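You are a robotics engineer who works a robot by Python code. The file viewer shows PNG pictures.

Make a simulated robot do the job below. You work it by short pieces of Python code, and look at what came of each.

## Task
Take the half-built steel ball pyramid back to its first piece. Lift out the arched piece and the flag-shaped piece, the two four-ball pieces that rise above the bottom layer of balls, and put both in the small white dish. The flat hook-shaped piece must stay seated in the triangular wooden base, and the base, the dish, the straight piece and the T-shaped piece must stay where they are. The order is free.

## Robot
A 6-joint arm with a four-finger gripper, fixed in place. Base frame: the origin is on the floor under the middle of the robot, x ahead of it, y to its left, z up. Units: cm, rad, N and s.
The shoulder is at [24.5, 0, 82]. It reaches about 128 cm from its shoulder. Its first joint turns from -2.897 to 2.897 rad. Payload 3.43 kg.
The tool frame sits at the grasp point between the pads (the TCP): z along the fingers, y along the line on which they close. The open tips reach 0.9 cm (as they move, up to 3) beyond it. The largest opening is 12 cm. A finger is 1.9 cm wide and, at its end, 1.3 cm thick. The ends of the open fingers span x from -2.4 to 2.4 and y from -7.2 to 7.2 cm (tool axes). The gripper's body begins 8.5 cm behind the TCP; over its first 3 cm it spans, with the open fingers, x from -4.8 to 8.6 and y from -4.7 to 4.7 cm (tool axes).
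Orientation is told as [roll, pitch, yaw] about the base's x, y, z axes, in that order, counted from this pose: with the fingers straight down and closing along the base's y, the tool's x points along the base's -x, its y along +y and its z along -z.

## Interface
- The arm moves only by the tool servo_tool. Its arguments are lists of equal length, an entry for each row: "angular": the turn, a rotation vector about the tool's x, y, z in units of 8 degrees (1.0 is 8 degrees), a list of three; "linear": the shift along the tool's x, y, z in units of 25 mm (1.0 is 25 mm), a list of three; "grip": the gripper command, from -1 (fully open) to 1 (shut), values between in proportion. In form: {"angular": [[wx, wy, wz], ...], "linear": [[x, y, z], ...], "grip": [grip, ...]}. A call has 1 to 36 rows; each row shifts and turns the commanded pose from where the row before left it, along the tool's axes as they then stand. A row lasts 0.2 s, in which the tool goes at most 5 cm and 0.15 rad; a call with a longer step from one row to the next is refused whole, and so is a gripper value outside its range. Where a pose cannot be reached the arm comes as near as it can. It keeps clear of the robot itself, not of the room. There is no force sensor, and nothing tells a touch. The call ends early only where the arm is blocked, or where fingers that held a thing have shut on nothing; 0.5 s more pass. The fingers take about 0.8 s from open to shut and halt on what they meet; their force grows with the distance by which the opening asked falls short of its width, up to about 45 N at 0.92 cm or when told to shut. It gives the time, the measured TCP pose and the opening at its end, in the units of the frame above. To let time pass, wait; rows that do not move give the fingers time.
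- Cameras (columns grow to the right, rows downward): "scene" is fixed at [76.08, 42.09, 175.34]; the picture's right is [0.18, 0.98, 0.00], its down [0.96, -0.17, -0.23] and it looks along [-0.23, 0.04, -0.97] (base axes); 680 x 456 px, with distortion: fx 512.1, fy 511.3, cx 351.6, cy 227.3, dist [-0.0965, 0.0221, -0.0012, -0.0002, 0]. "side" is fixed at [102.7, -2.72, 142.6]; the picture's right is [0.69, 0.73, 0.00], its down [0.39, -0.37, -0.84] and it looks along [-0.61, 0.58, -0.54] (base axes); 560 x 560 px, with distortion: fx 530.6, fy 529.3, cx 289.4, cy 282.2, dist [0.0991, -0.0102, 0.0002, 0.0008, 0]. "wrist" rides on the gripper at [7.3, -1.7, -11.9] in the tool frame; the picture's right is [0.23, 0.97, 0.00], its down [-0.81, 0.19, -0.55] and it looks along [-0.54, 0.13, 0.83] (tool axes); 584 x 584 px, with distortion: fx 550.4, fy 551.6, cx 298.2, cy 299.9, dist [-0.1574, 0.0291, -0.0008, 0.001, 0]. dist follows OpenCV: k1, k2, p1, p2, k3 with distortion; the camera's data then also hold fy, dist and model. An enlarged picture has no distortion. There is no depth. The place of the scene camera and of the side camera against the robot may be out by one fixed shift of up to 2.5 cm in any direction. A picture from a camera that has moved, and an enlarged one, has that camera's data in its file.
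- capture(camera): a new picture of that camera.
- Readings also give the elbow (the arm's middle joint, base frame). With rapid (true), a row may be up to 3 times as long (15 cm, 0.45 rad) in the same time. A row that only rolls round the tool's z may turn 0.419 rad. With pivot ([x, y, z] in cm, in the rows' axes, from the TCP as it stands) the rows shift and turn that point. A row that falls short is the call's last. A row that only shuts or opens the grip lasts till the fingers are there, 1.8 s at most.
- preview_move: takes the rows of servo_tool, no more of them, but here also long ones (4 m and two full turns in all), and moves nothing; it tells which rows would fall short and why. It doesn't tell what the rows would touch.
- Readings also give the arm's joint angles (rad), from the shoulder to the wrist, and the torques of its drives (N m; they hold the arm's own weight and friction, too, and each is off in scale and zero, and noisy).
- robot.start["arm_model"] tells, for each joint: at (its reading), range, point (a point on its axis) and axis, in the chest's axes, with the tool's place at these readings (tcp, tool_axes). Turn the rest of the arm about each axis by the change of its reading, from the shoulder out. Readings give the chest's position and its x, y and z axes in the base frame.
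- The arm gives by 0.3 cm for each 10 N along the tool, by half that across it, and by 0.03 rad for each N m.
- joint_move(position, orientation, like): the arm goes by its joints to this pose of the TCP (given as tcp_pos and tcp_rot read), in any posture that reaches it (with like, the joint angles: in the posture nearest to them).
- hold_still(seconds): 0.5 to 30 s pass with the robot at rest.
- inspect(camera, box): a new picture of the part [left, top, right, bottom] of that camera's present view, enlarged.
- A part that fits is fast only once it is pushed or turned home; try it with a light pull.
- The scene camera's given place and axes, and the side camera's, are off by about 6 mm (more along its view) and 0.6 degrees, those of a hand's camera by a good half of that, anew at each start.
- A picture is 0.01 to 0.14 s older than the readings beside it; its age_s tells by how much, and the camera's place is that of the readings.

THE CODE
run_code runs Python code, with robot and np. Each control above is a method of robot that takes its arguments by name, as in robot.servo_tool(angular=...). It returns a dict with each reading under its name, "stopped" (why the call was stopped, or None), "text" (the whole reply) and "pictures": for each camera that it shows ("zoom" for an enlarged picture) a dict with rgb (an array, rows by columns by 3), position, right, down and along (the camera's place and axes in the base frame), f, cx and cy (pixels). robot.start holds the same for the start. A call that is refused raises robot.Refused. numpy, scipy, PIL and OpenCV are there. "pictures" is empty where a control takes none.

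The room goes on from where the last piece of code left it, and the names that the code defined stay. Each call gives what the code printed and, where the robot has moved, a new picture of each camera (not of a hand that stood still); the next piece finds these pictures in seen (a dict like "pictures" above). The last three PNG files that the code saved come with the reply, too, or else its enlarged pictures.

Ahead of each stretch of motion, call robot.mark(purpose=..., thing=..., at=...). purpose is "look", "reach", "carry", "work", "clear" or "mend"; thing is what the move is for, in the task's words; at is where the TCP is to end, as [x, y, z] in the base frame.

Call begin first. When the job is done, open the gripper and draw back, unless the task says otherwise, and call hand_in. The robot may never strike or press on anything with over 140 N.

Request:
begin()

```text
The code runs in /workdir/runs/start0.
t: 0.0
tcp_pos: [52.59, 10.84, 109.34]
tcp_rot: [0.002, 0.001, 0.001]
width: 11.94
joint angles: [-0.389, -0.52, 0.0, 1.363, -0.003, 1.559, 0.389]
joint torques: [0.19, -2.92, -1.36, -18.23, 0.07, -0.21, 0.17]
elbow: [1.53, -9.42, 124.93]
chest position: [25.51, 0.01, 81.6]
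chest axes: [[0.9999, 0.0004, -0.0132], [-0.0004, 1.0, 0.0], [0.0132, 0.0, 0.9999]]
at 0 s; pictures: scene, wrist, side
```

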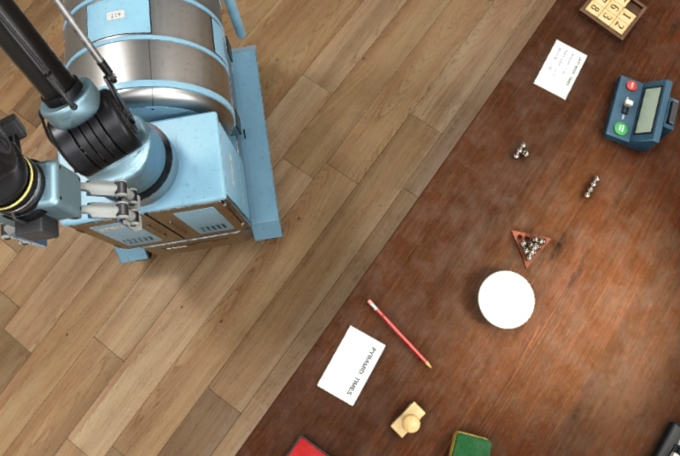

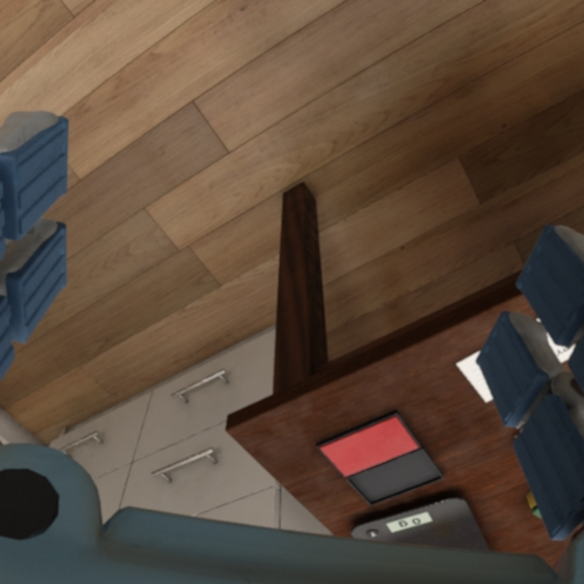

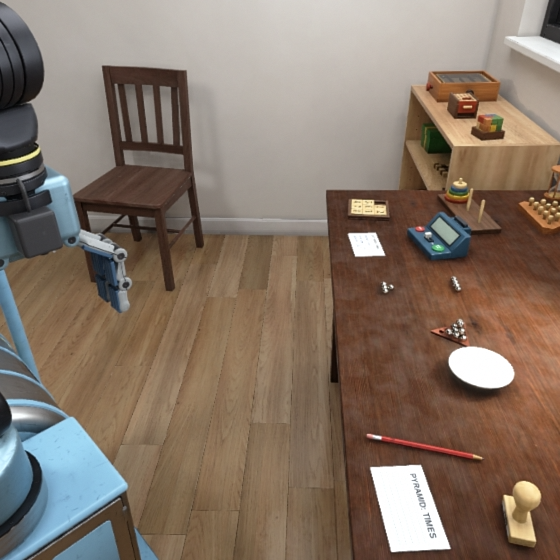

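```python
from PIL import Image
print(robot.start.keys()); print(robot.start['arm_model'])
def save(p,name): Image.fromarray(p['rgb']).save(name)
z1=robot.inspect(camera='scene',box=[500,215,562,277])['pictures']['zoom']
z2=robot.inspect(camera='side',box=[420,303,480,363])['pictures']['zoom']
for z in (z1,z2): print({k:(v if k!='rgb' else v.shape) for k,v in z.items()})
save(z1,'z1.png');save(z2,'z2.png')
```

```text
dict_keys(['stopped', 'text', 't', 'tcp_pos', 'tcp_rot', 'width', 'joint angles', 'joint torques', 'elbow', 'chest position', 'chest axes', 'pictures', 'arm_model'])
{'at': [-0.38938, -0.52046, 0.0, 1.36363, -0.00367, 1.55771, 0.38868], 'range': [[-2.86234, 2.86234], [-0.90757, 1.46608], [0.0, 0.0], [0.48869, 2.9147], [-2.86234, 2.86234], [-2.00713, 2.00713], [-3.00197, 3.00197]], 'point': [[-0.87, 0.0, -15.66], [-1.09, 0.0, 0.34], [-8.13, -2.82, 13.21], [-24.57, -9.41, 43.26], [15.3, 7.01, 52.87], [24.55, 10.8, 52.99], [24.73, 10.81, 46.49]], 'axis': [[0.0132, 0.0, -0.9999], [0.0, 0.0, 0.0], [0.0, 0.0, 0.0], [0.0, 0.0, 0.0], [0.9251, 0.3797, 0.0122], [-0.3796, 0.9251, -0.0087], [0.0267, 0.0015, -0.9997]], 'slides': [False, False, False, False, False, False, False], 'tcp': [25.2, 10.84, 28.7], 'tool_axes': [[-0.9997, -0.0008, -0.0267], [-0.0008, 1.0, 0.0015], [0.0267, 0.0015, -0.9997]]}
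{'position': array([ 76.08,  42.09, 175.34]), 'right': array([0.1787, 0.9839, 0.    ]), 'down': array([ 0.9571, -0.1738, -0.2317]), 'along': array([-0.228 ,  0.0414, -0.9728]), 'f': 3693.0, 'cx': -971.8, 'cy': 89.5, 'age_s': 0.019, 'rgb': (455, 680, 3)}
{'position': array([102.7 ,  -2.72, 142.6 ]), 'right': array([0.6859, 0.7277, 0.    ]), 'down': array([ 0.3905, -0.3681, -0.8438]), 'along': array([-0.614 ,  0.5788, -0.5366]), 'f': 4976.7, 'cx': -1209.5, 'cy': -193.3, 'age_s': 0.028, 'rgb': (560, 560, 3)}
at 0 s; pictures: z1.png, z2.png
```

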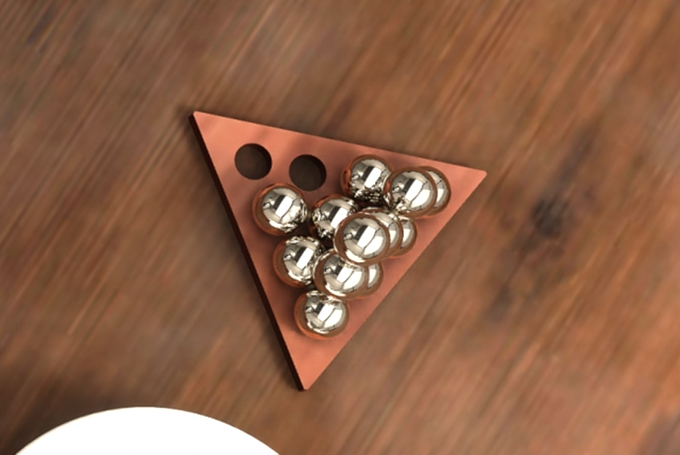

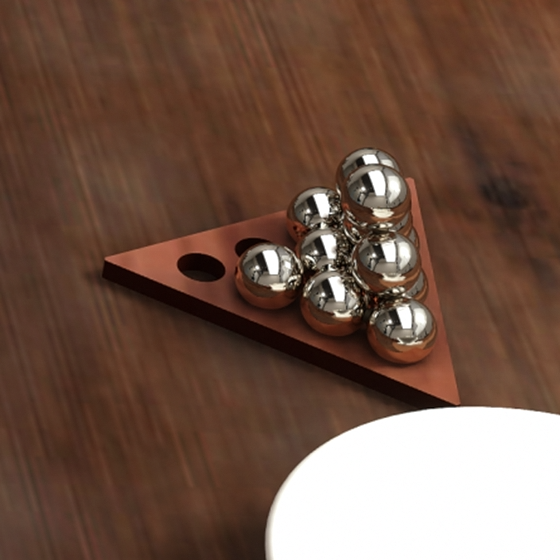

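```python
z3=robot.inspect(camera='scene',box=[512,227,552,263])['pictures']['zoom']
z4=robot.inspect(camera='side',box=[441,314,471,344])['pictures']['zoom']
z5=robot.inspect(camera='scene',box=[500,125,615,205])['pictures']['zoom']
def saveup(p,name,k=2): 
    im=Image.fromarray(p['rgb']); im.resize((im.width*k,im.height*k),Image.LANCZOS).save(name)
saveup(z3,'z1.png');saveup(z4,'z2.png');saveup(z5,'z3.png')
```

```text
at 0 s; pictures: z1.png, z2.png, z3.png
```

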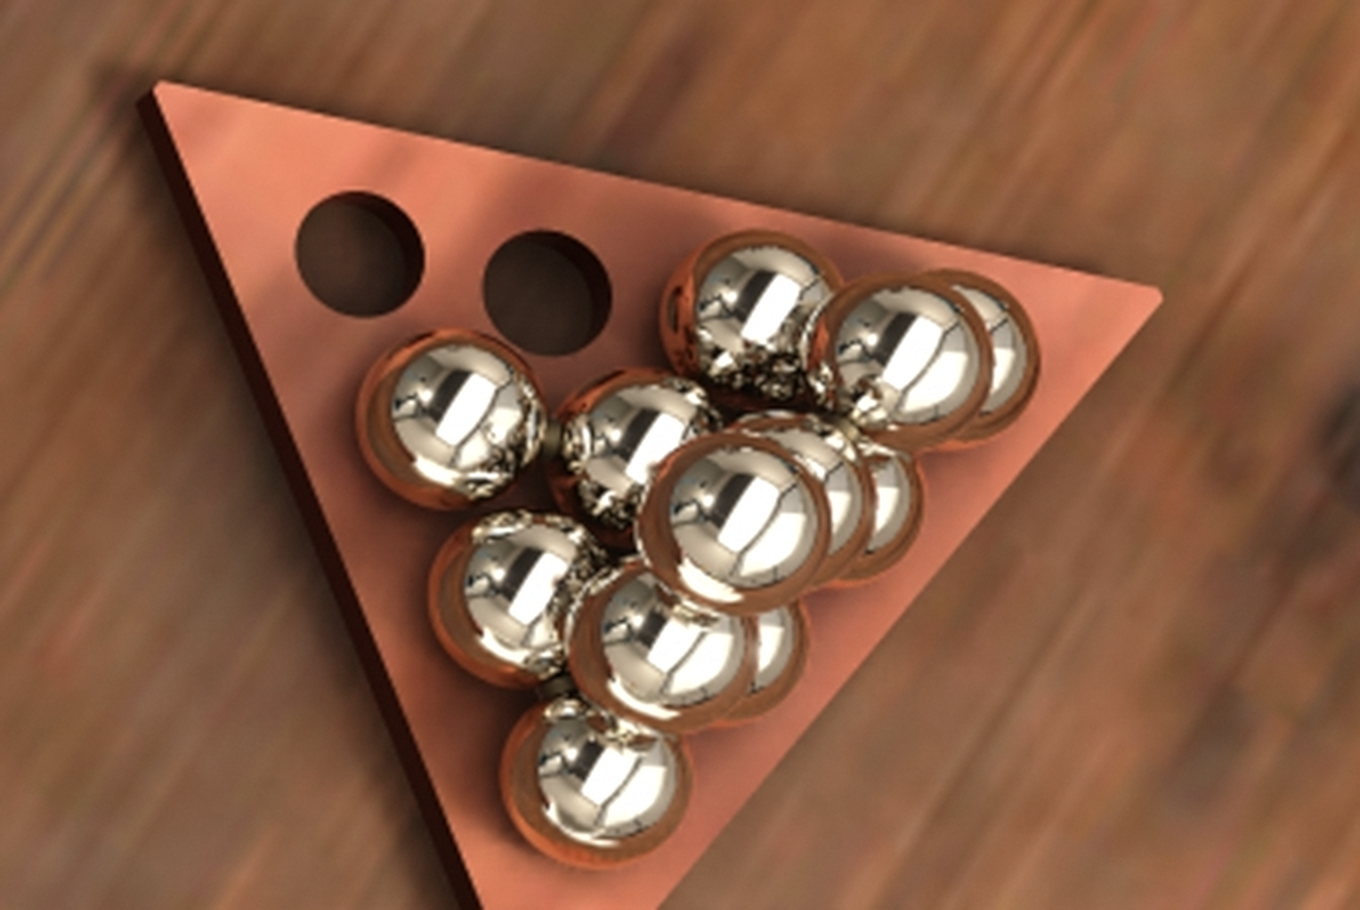

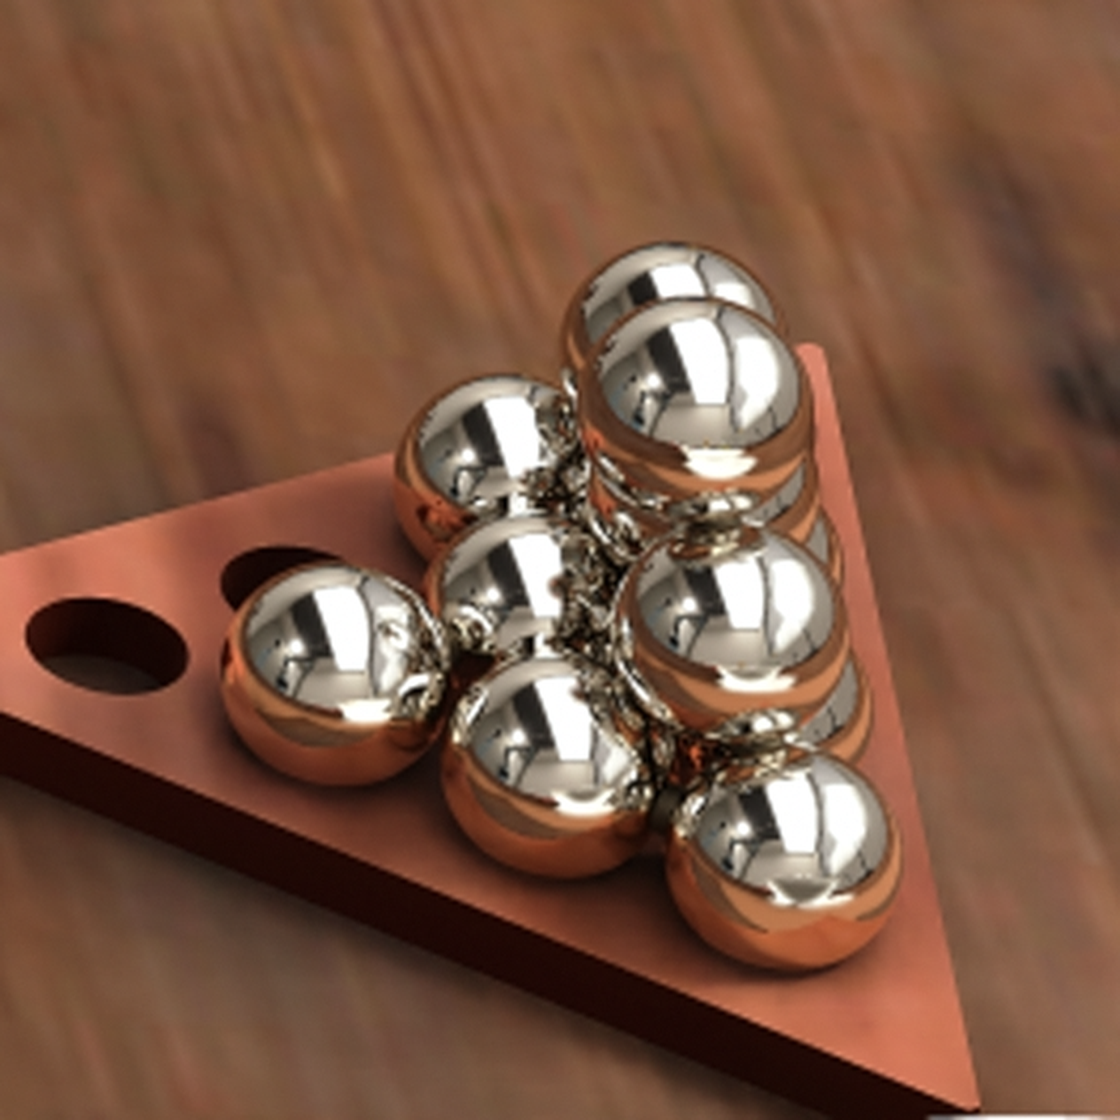

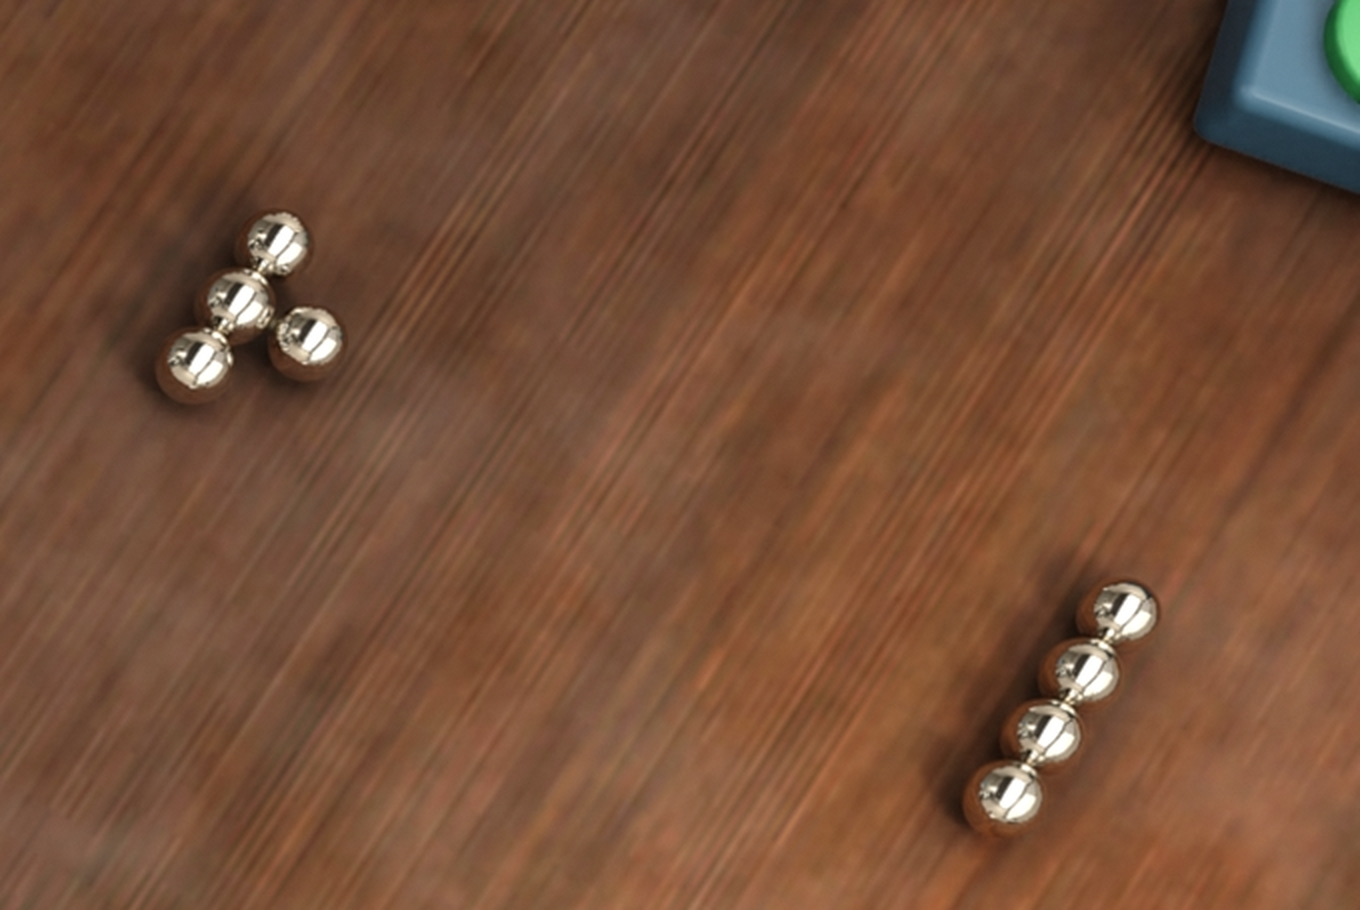

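```python
z6=robot.inspect(camera='scene',box=[525,35,595,105])['pictures']['zoom']
z7=robot.inspect(camera='scene',box=[465,220,565,340])['pictures']['zoom']
z8=robot.inspect(camera='side',box=[422,305,522,405])['pictures']['zoom']
saveup(z6,'z1.png');saveup(z7,'z2.png');saveup(z8,'z3.png')
```

```text
at 0 s; pictures: z1.png, z2.png, z3.png
```

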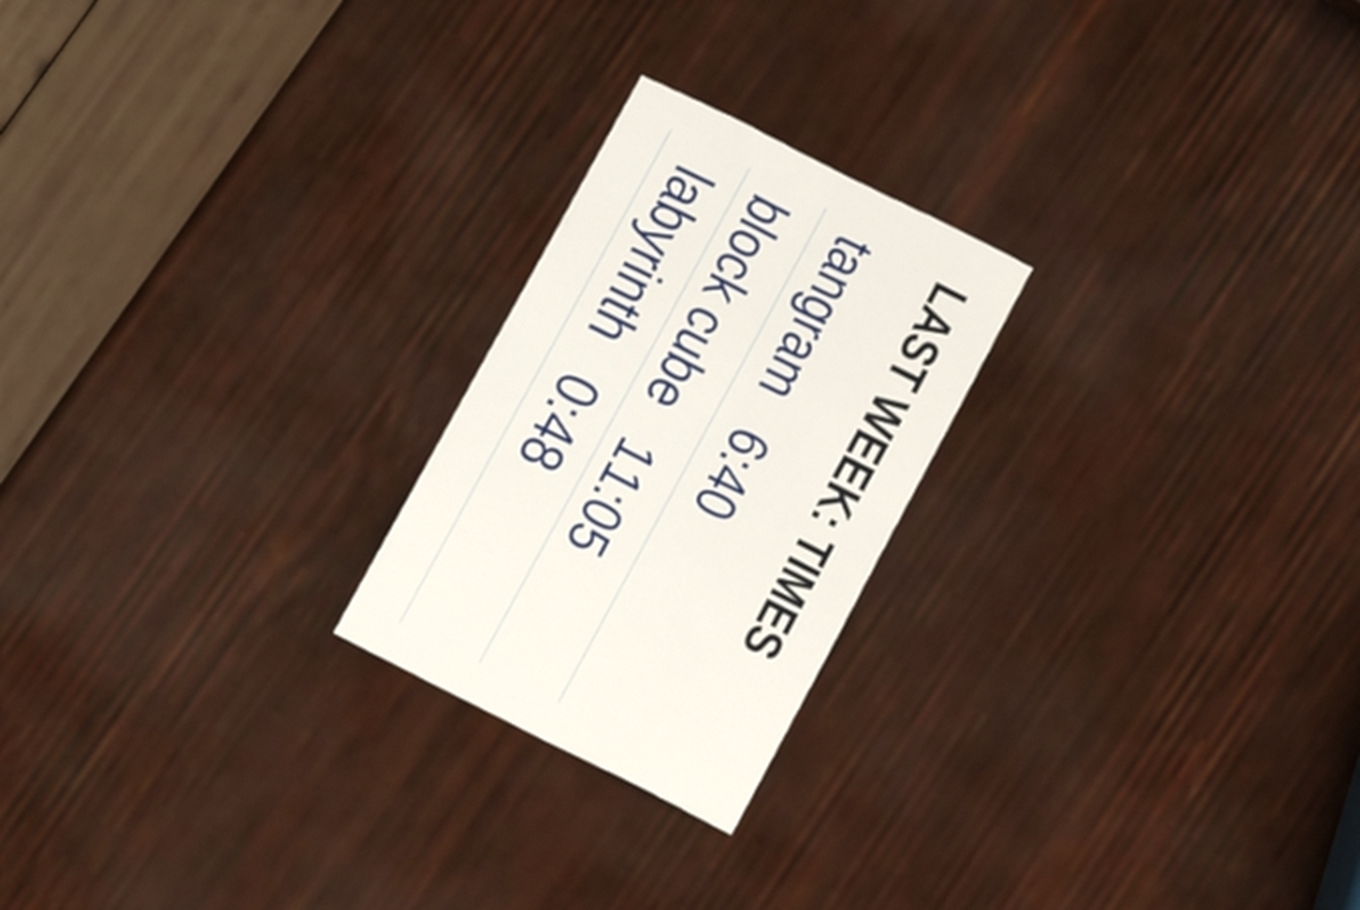

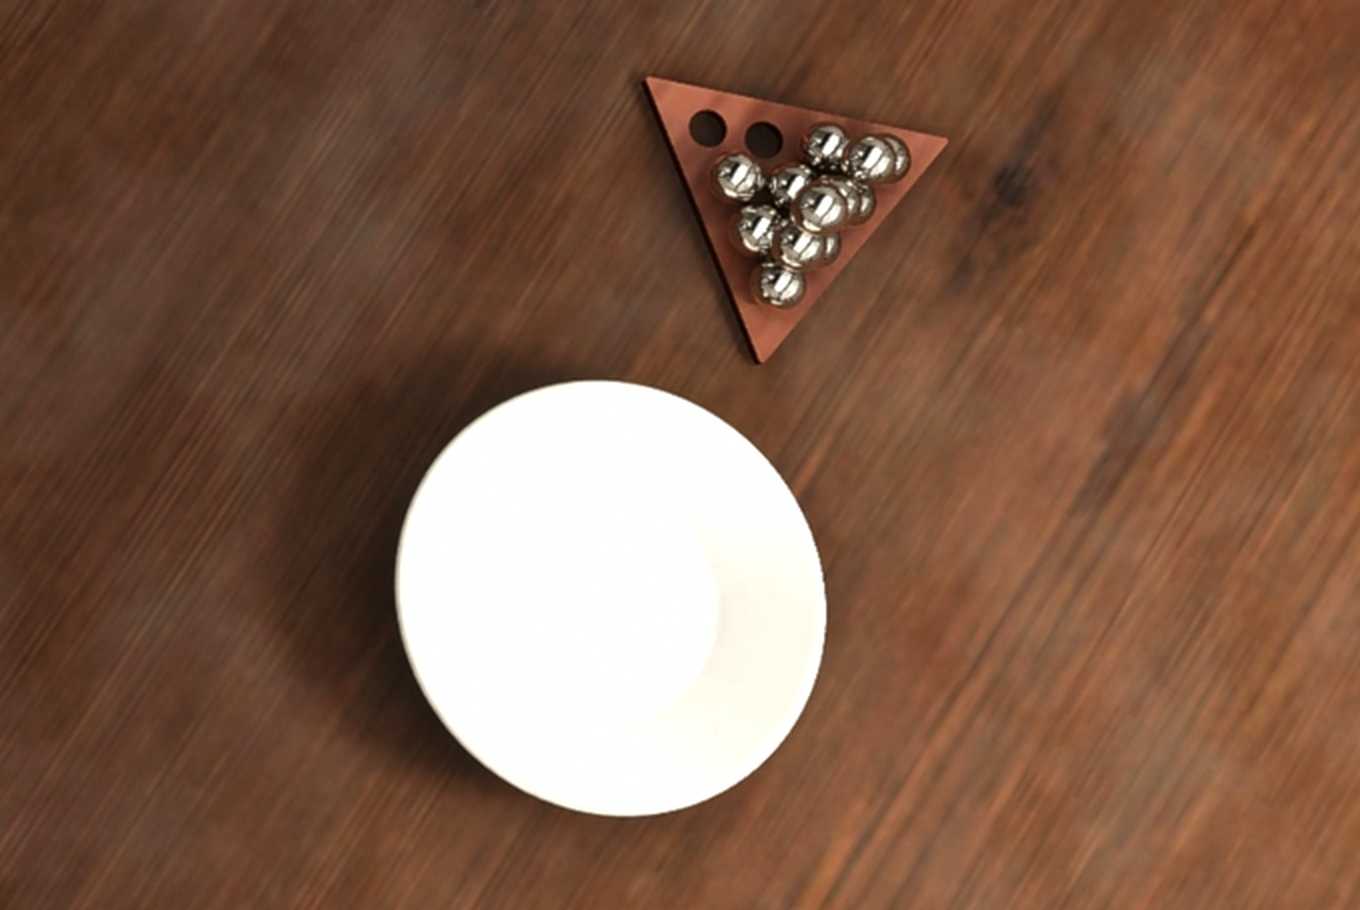

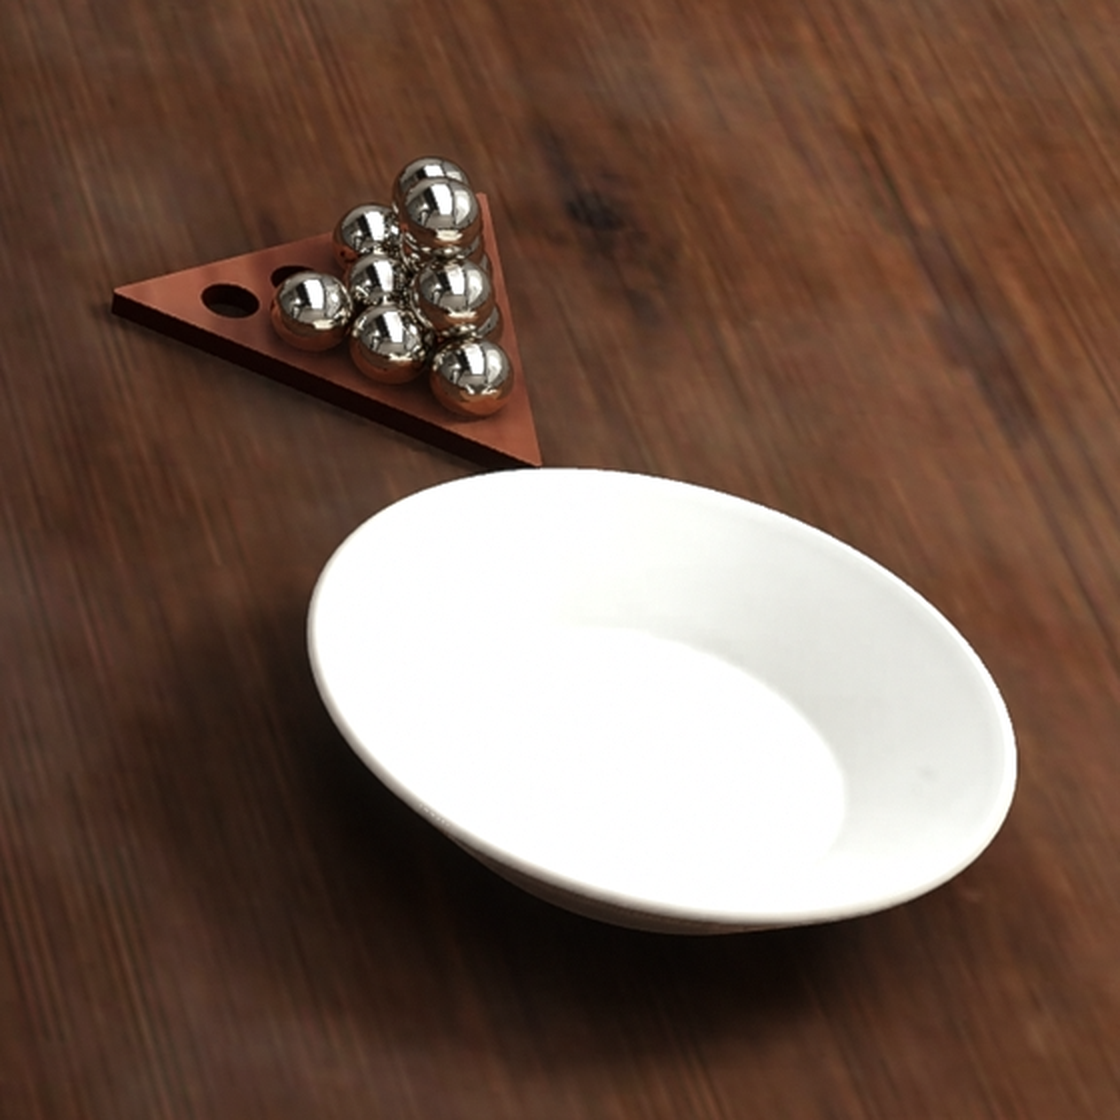

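```python
import cv2
from scipy.optimize import least_squares
from scipy.spatial.transform import Rotation as Rot
def camR(p): return np.array([p['right'],p['down'],p['along']],float)
def ray(p,u,v):
    d=camR(p).T@np.array([(u-p['cx'])/p['f'],(v-p['cy'])/p['f'],1]); return np.array(p['position'],float),d/np.linalg.norm(d)
def proj(p,X):
    q=(np.atleast_2d(X)-p['position'])@camR(p).T
    return np.c_[p['cx']+p['f']*q[:,0]/q[:,2],p['cy']+p['f']*q[:,1]/q[:,2]]
def tri(rs):
    A=np.zeros((3,3));b=np.zeros(3)
    for o,d in rs:
        M=np.eye(3)-np.outer(d,d);A+=M;b+=M@o
    X=np.linalg.solve(A,b)
    return X,[np.linalg.norm(np.cross(X-o,d)) for o,d in rs]
s3=np.sqrt(3);h=np.sqrt(2/3)
L=dict(B=(0,0,0),b1=(1,0,0),b2=(2,0,0),C=(3,0,0),m0=(.5,s3/2,0),m1=(1.5,s3/2,0),m2=(2.5,s3/2,0),n1=(2,s3,0),
 u0=(.5,s3/6,h),u1=(1.5,s3/6,h),u2=(2.5,s3/6,h),t=(2,s3/3,2*h))
L={k:np.array(v)*[1,-1,1] for k,v in L.items()}
o3=dict(n1=(450,418),m0=(753,320),m1=(641,457),m2=(523,598),C=(596,779),u0=(897,364),u2=(663,641),t=(733,522),u1=(779,502),B=(948,359),b1=(833,497),b2=(715,637))
o4=dict(n1=(335,673),m2=(557,765),C=(785,855),t=(696,413),u2=(734,633),u0=(675,349),m0=(502,480))
for k in o4:
    print(k,tri([ray(z3,o3[k][0]/2,o3[k][1]/2),ray(z4,o4[k][0]/2,o4[k][1]/2)]))
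for a,b in [((196,111),(104,259)),((487,173),(412,178)),((305,389),(459,404))]:
    print('corner',tri([ray(z1,*a),ray(z2,*b)]))
g1=robot.inspect(camera='side',box=[60,220,160,320])['pictures']['zoom']
g2=robot.inspect(camera='scene',box=[65,170,155,235])['pictures']['zoom']
g3=robot.inspect(camera='wrist',box=[0,0,584,584])['pictures']['zoom']
saveup(g1,'z1.png');saveup(g2,'z2.png');saveup(g3,'z3.png')
print({k:(v if k!='rgb' else v.shape) for k,v in g3.items()})
print({k:(v if k!='rgb' else v.shape) for k,v in robot.start['pictures']['wrist'].items()})
```

```text
n1 (array([62.26712959, 79.53153079, 75.94132916]), [np.float64(0.02460986710360308), np.float64(0.024609867103567985)])
m2 (array([63.78485501, 79.72126996, 75.95503817]), [np.float64(0.019369416310699872), np.float64(0.019369416310738588)])
C (array([65.31191746, 79.89537453, 76.01187354]), [np.float64(0.022623669694005717), np.float64(0.02262366969397165)])
t (array([63.79233411, 80.58989545, 78.32086111]), [np.float64(0.025302380364847665), np.float64(0.02530238036483439)])
u2 (array([64.47313563, 80.28779722, 77.10757009]), [np.float64(0.03761694248630176), np.float64(0.037616942486294165)])
u0 (array([62.621992  , 82.65652511, 77.12929883]), [np.float64(0.002356346476209007), np.float64(0.0023563464761899265)])
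m0 (array([61.90654101, 82.10205876, 75.95700944]), [np.float64(0.0010331275314472772), np.float64(0.0010331275314923003)])
corner (array([59.05680196, 78.20356747, 75.28834925]), [np.float64(0.020651610419068867), np.float64(0.020651610419080695)])
corner (array([62.20820558, 85.62377962, 75.42082111]), [np.float64(0.0013238325064367665), np.float64(0.0013238325064268194)])
corner (array([67.20983524, 79.09966111, 75.54339333]), [np.float64(0.053028050908995775), np.float64(0.053028050908998266)])
{'position': array([ 45.45,   9.09, 121.07]), 'right': array([-2.317e-01,  9.728e-01,  2.000e-04]), 'down': array([0.811 , 0.193 , 0.5522]), 'along': array([ 0.5371,  0.1282, -0.8337]), 'f': 497.7, 'cx': 299.7, 'cy': 299.9, 'age_s': 0.02, 'rgb': (584, 584, 3)}
{'position': array([ 45.45,   9.09, 121.07]), 'right': array([-2.317e-01,  9.728e-01,  2.000e-04]), 'down': array([0.811 , 0.193 , 0.5522]), 'along': array([ 0.5371,  0.1282, -0.8337]), 'f': 550.4, 'cx': 298.2, 'cy': 299.9, 'fy': 551.6, 'dist': array([-0.1574,  0.0291, -0.0008,  0.001 ,  0.    ]), 'model': 'radial', 'age_s': 0.02, 'rgb': (584, 584, 3)}
at 0 s; pictures: z1.png, z2.png, z3.png
```

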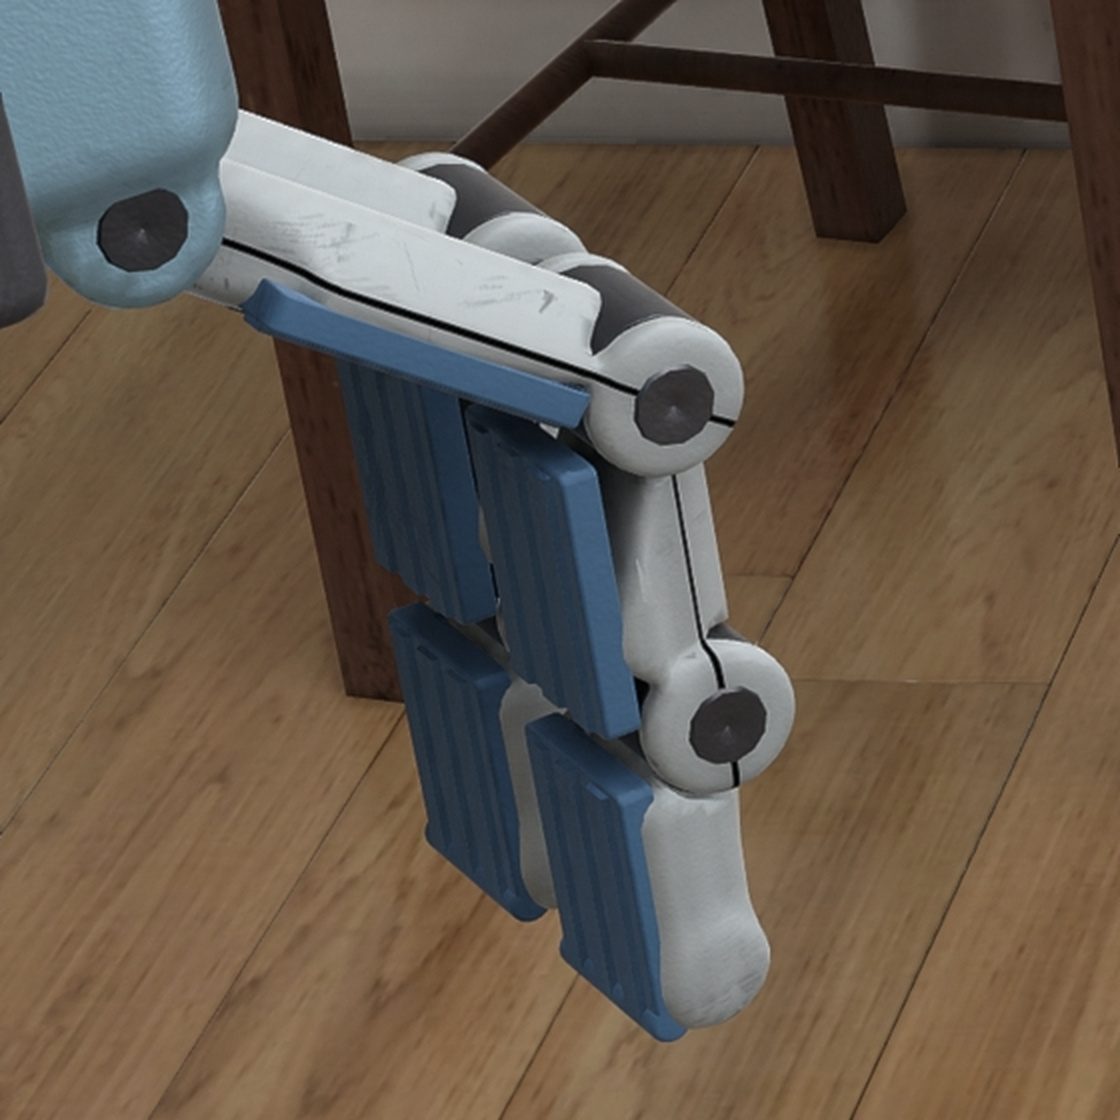

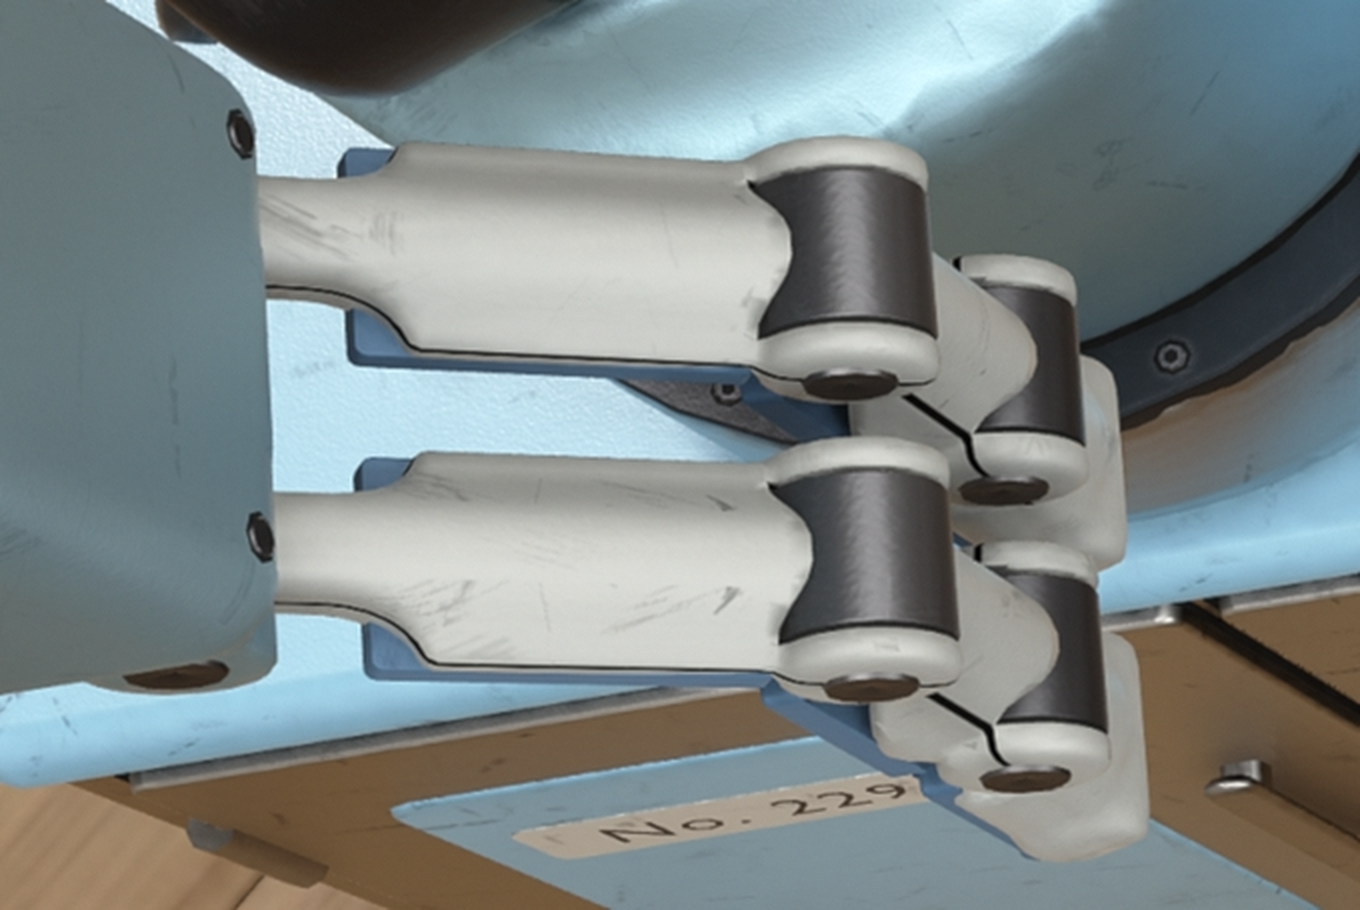

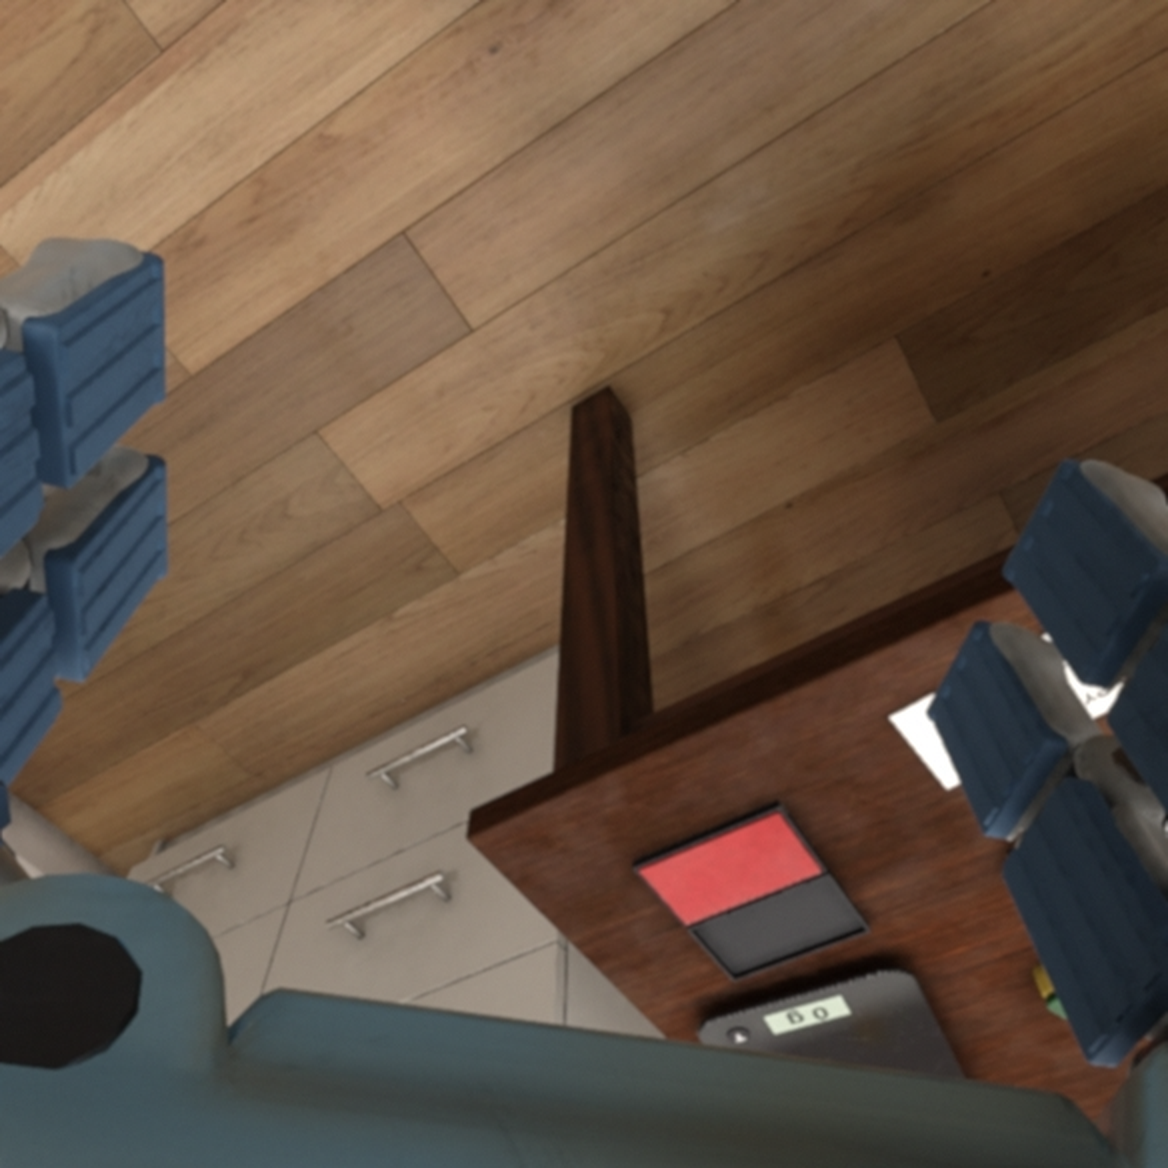

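```python
R0=np.diag([-1.,1,-1])
def Rof(rpy): return Rot.from_euler('xyz',rpy).as_matrix()@R0
def Ryaw(deg): return Rof([0,0,np.radians(deg)])
def g_of(w): return float(np.clip(1-w/6.0,-1,1))
S=dict(p=np.array(robot.start['tcp_pos'],float),R=Rof(robot.start['tcp_rot']),g=-1.0,last=robot.start)
def rows_from(poses,p,R):
    ang=[];lin=[]
    for q,Q in poses:
        lin.append((R.T@(q-p)/2.5).tolist()); ang.append((Rot.from_matrix(R.T@Q).as_rotvec()/np.radians(8)).tolist()); p,R=q,Q
    return ang,lin
def ease(n,a=0.3):
    t=(np.arange(n)+.5)/n; v=np.minimum(1,np.minimum(t,1-t)/a); v=np.sin(v*np.pi/2)**1.5
    return np.cumsum(v)/v.sum()
def slerp(Ra,Rb,s): return Ra@Rot.from_rotvec(s*Rot.from_matrix(Ra.T@Rb).as_rotvec()).as_matrix()
def line(p1,R1,n):
    return [(S['p']+s*(np.array(p1)-S['p']),slerp(S['R'],R1,s)) for s in ease(n)]
def run(poses,grips=None,preview=False):
    ang,lin=rows_from(poses,S['p'],S['R'])
    if grips is None: grips=[S['g']]*len(poses)
    grips=[float(g) for g in grips]
    print('max step',max(np.linalg.norm(l) for l in lin)*2.5,max(np.linalg.norm(a) for a in ang)*np.radians(8))
    if preview:
        r=robot.preview_move(angular=ang,linear=lin,grip=grips); print(r['text']); return r
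    r=robot.servo_tool(angular=ang,linear=lin,grip=grips)
    S.update(p=poses[-1][0].copy(),R=poses[-1][1].copy(),g=grips[-1],last=r)
    print(r['text']); print('stopped',r['stopped'],'err',np.round(np.array(r['tcp_pos'])-S['p'],3),np.round(Rot.from_matrix(Rof(r['tcp_rot'])@S['R'].T).as_rotvec(),4))
    return r
P=line([63.6,75.5,93],Ryaw(54),24)
r=run(P,np.linspace(-1,g_of(3.0),24),preview=True)
# open-finger close-ups for calibrating the hand camera
gL=robot.inspect(camera='wrist',box=[0,100,260,360])['pictures']['zoom']
gR=robot.inspect(camera='wrist',box=[364,215,584,435])['pictures']['zoom']
saveup(gL,'z1.png');saveup(gR,'z2.png')
```

```text
max step 3.8374217870942995 0.05344836126208578
every row is in reach
at 0 s; pictures: scene, wrist, side, z1.png, z2.png
```

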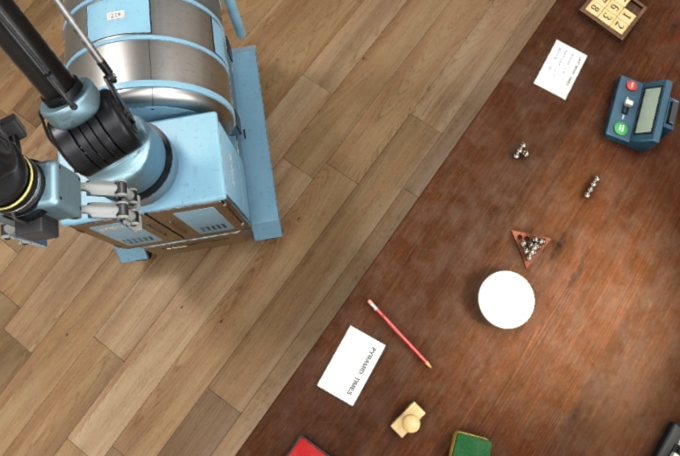

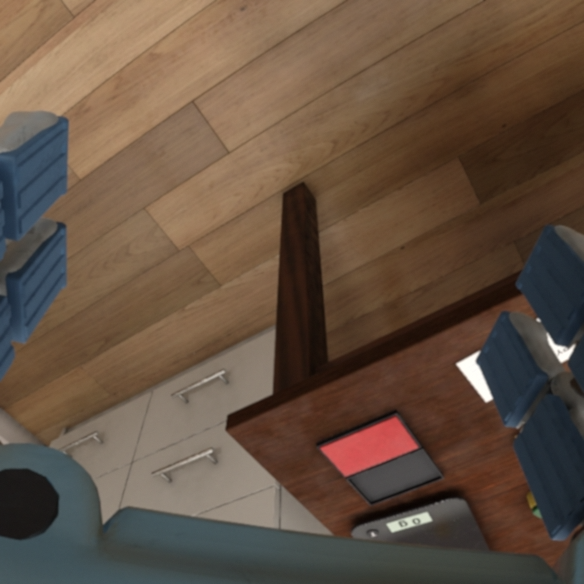

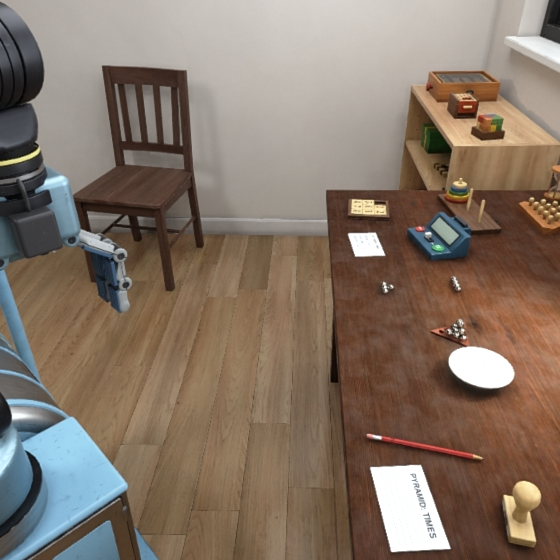

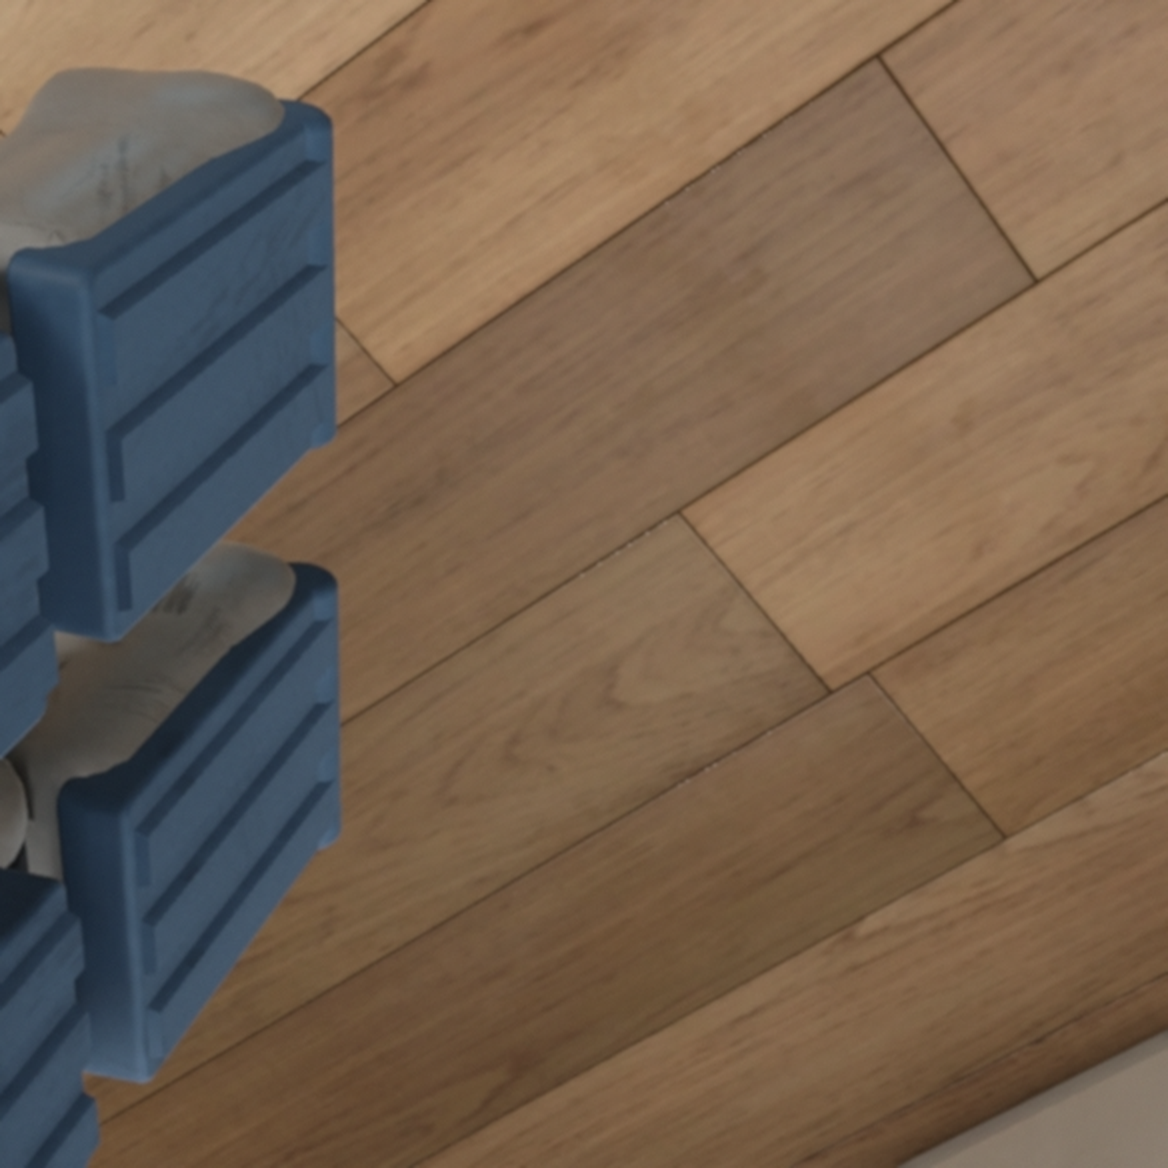

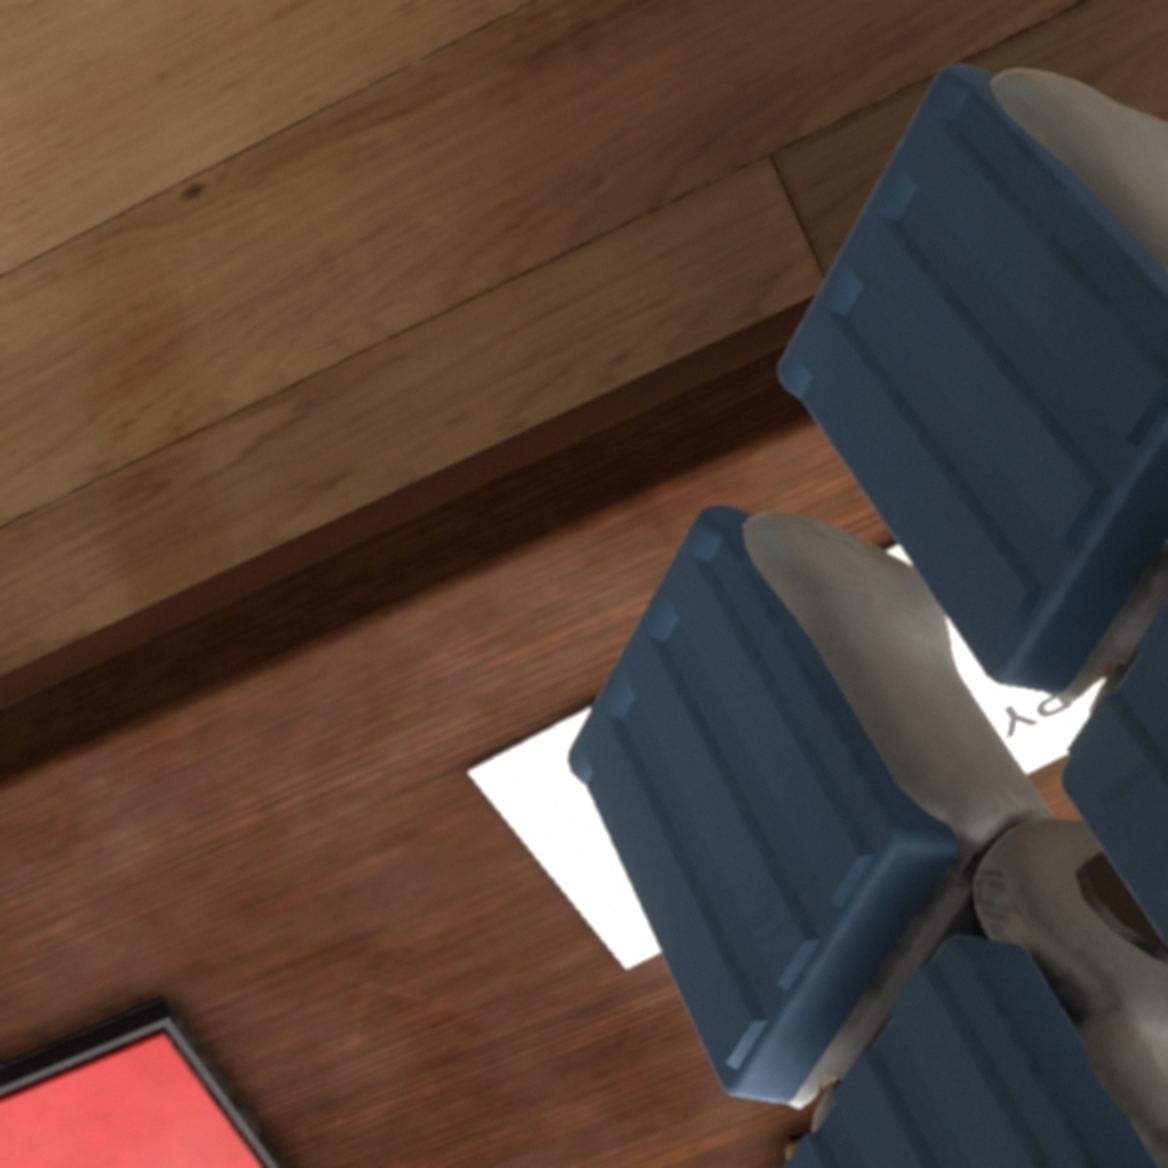

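```python
robot.mark(purpose='reach',thing='flag-shaped piece',at=[64.6,81.8,81.0])
r1=run(P,np.minimum(np.linspace(-1,g_of(3.0)+0.25,24),g_of(3.0)))
w=robot.capture(camera='wrist')['pictures']['wrist']
print(proj(w,[[63.8,80.6,78.3],[62.8,81,76]]))
```

```text
max step 3.8374217870942995 0.05344836126208578
t: 6.0
tcp_pos: [63.55, 75.53, 92.92]
tcp_rot: [-0.001, 0.0, 0.936]
width: 2.96
joint angles: [-1.11, 0.653, 0.0, 1.648, -0.012, 1.564, 0.175]
joint torques: [-0.15, -44.64, -1.39, -18.45, -0.02, -0.22, 0.18]
elbow: [38.0, 27.43, 121.47]
joints allow a turn about the tool's z of: [2.793, -3.142]
chest position: [25.5, 0.01, 81.59]
chest axes: [[0.9999, 0.0001, -0.0133], [-0.0001, 1.0, -0.0001], [0.0133, 0.0001, 0.9999]]
stopped None err [-0.05  0.03 -0.08] [-0.0006 -0.0008 -0.0065]
[[330.36053986 212.86799462]
 [347.75102048 194.96694021]]
at 6 s; pictures: scene, wrist, side
```

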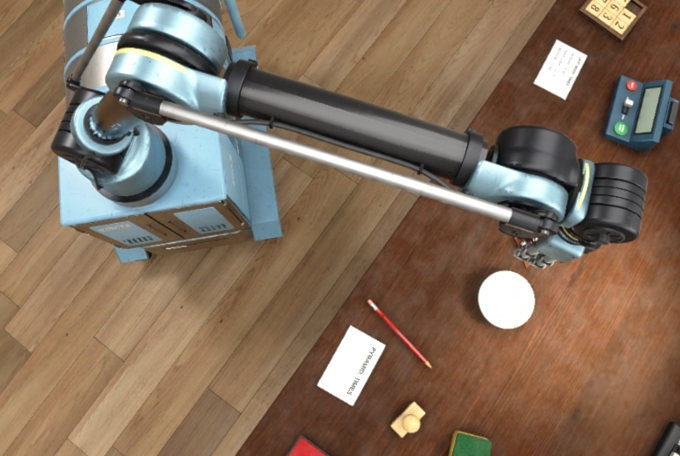

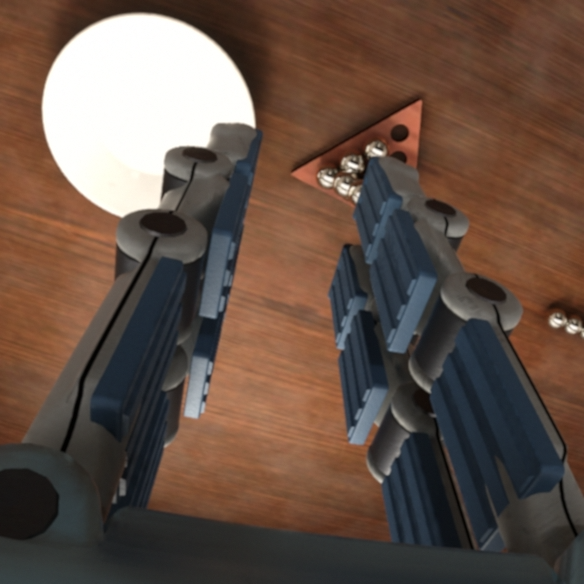

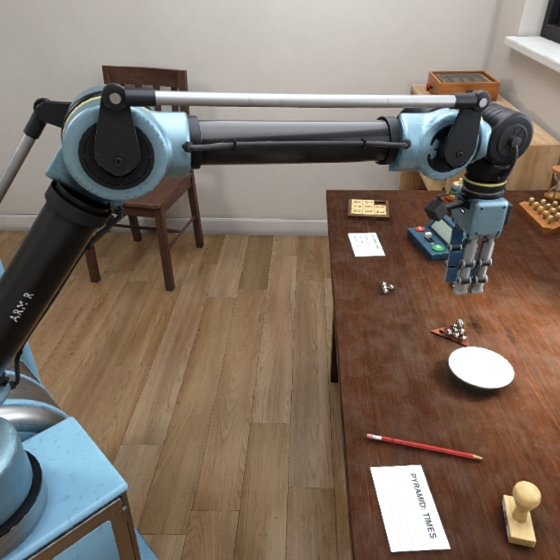

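```python
a1=robot.inspect(camera='wrist',box=[280,85,435,240])['pictures']['zoom']
a2=robot.inspect(camera='wrist',box=[150,100,470,420])['pictures']['zoom']
a3=robot.inspect(camera='side',box=[415,250,515,350])['pictures']['zoom']
a4=robot.inspect(camera='wrist',box=[25,0,275,250])['pictures']['zoom']
a5=robot.inspect(camera='scene',box=[500,215,562,277])['pictures']['zoom']
saveup(a1,'z1.png');saveup(a2,'z2.png');saveup(a3,'z3.png')
```

```text
at 6 s; pictures: z1.png, z2.png, z3.png
```

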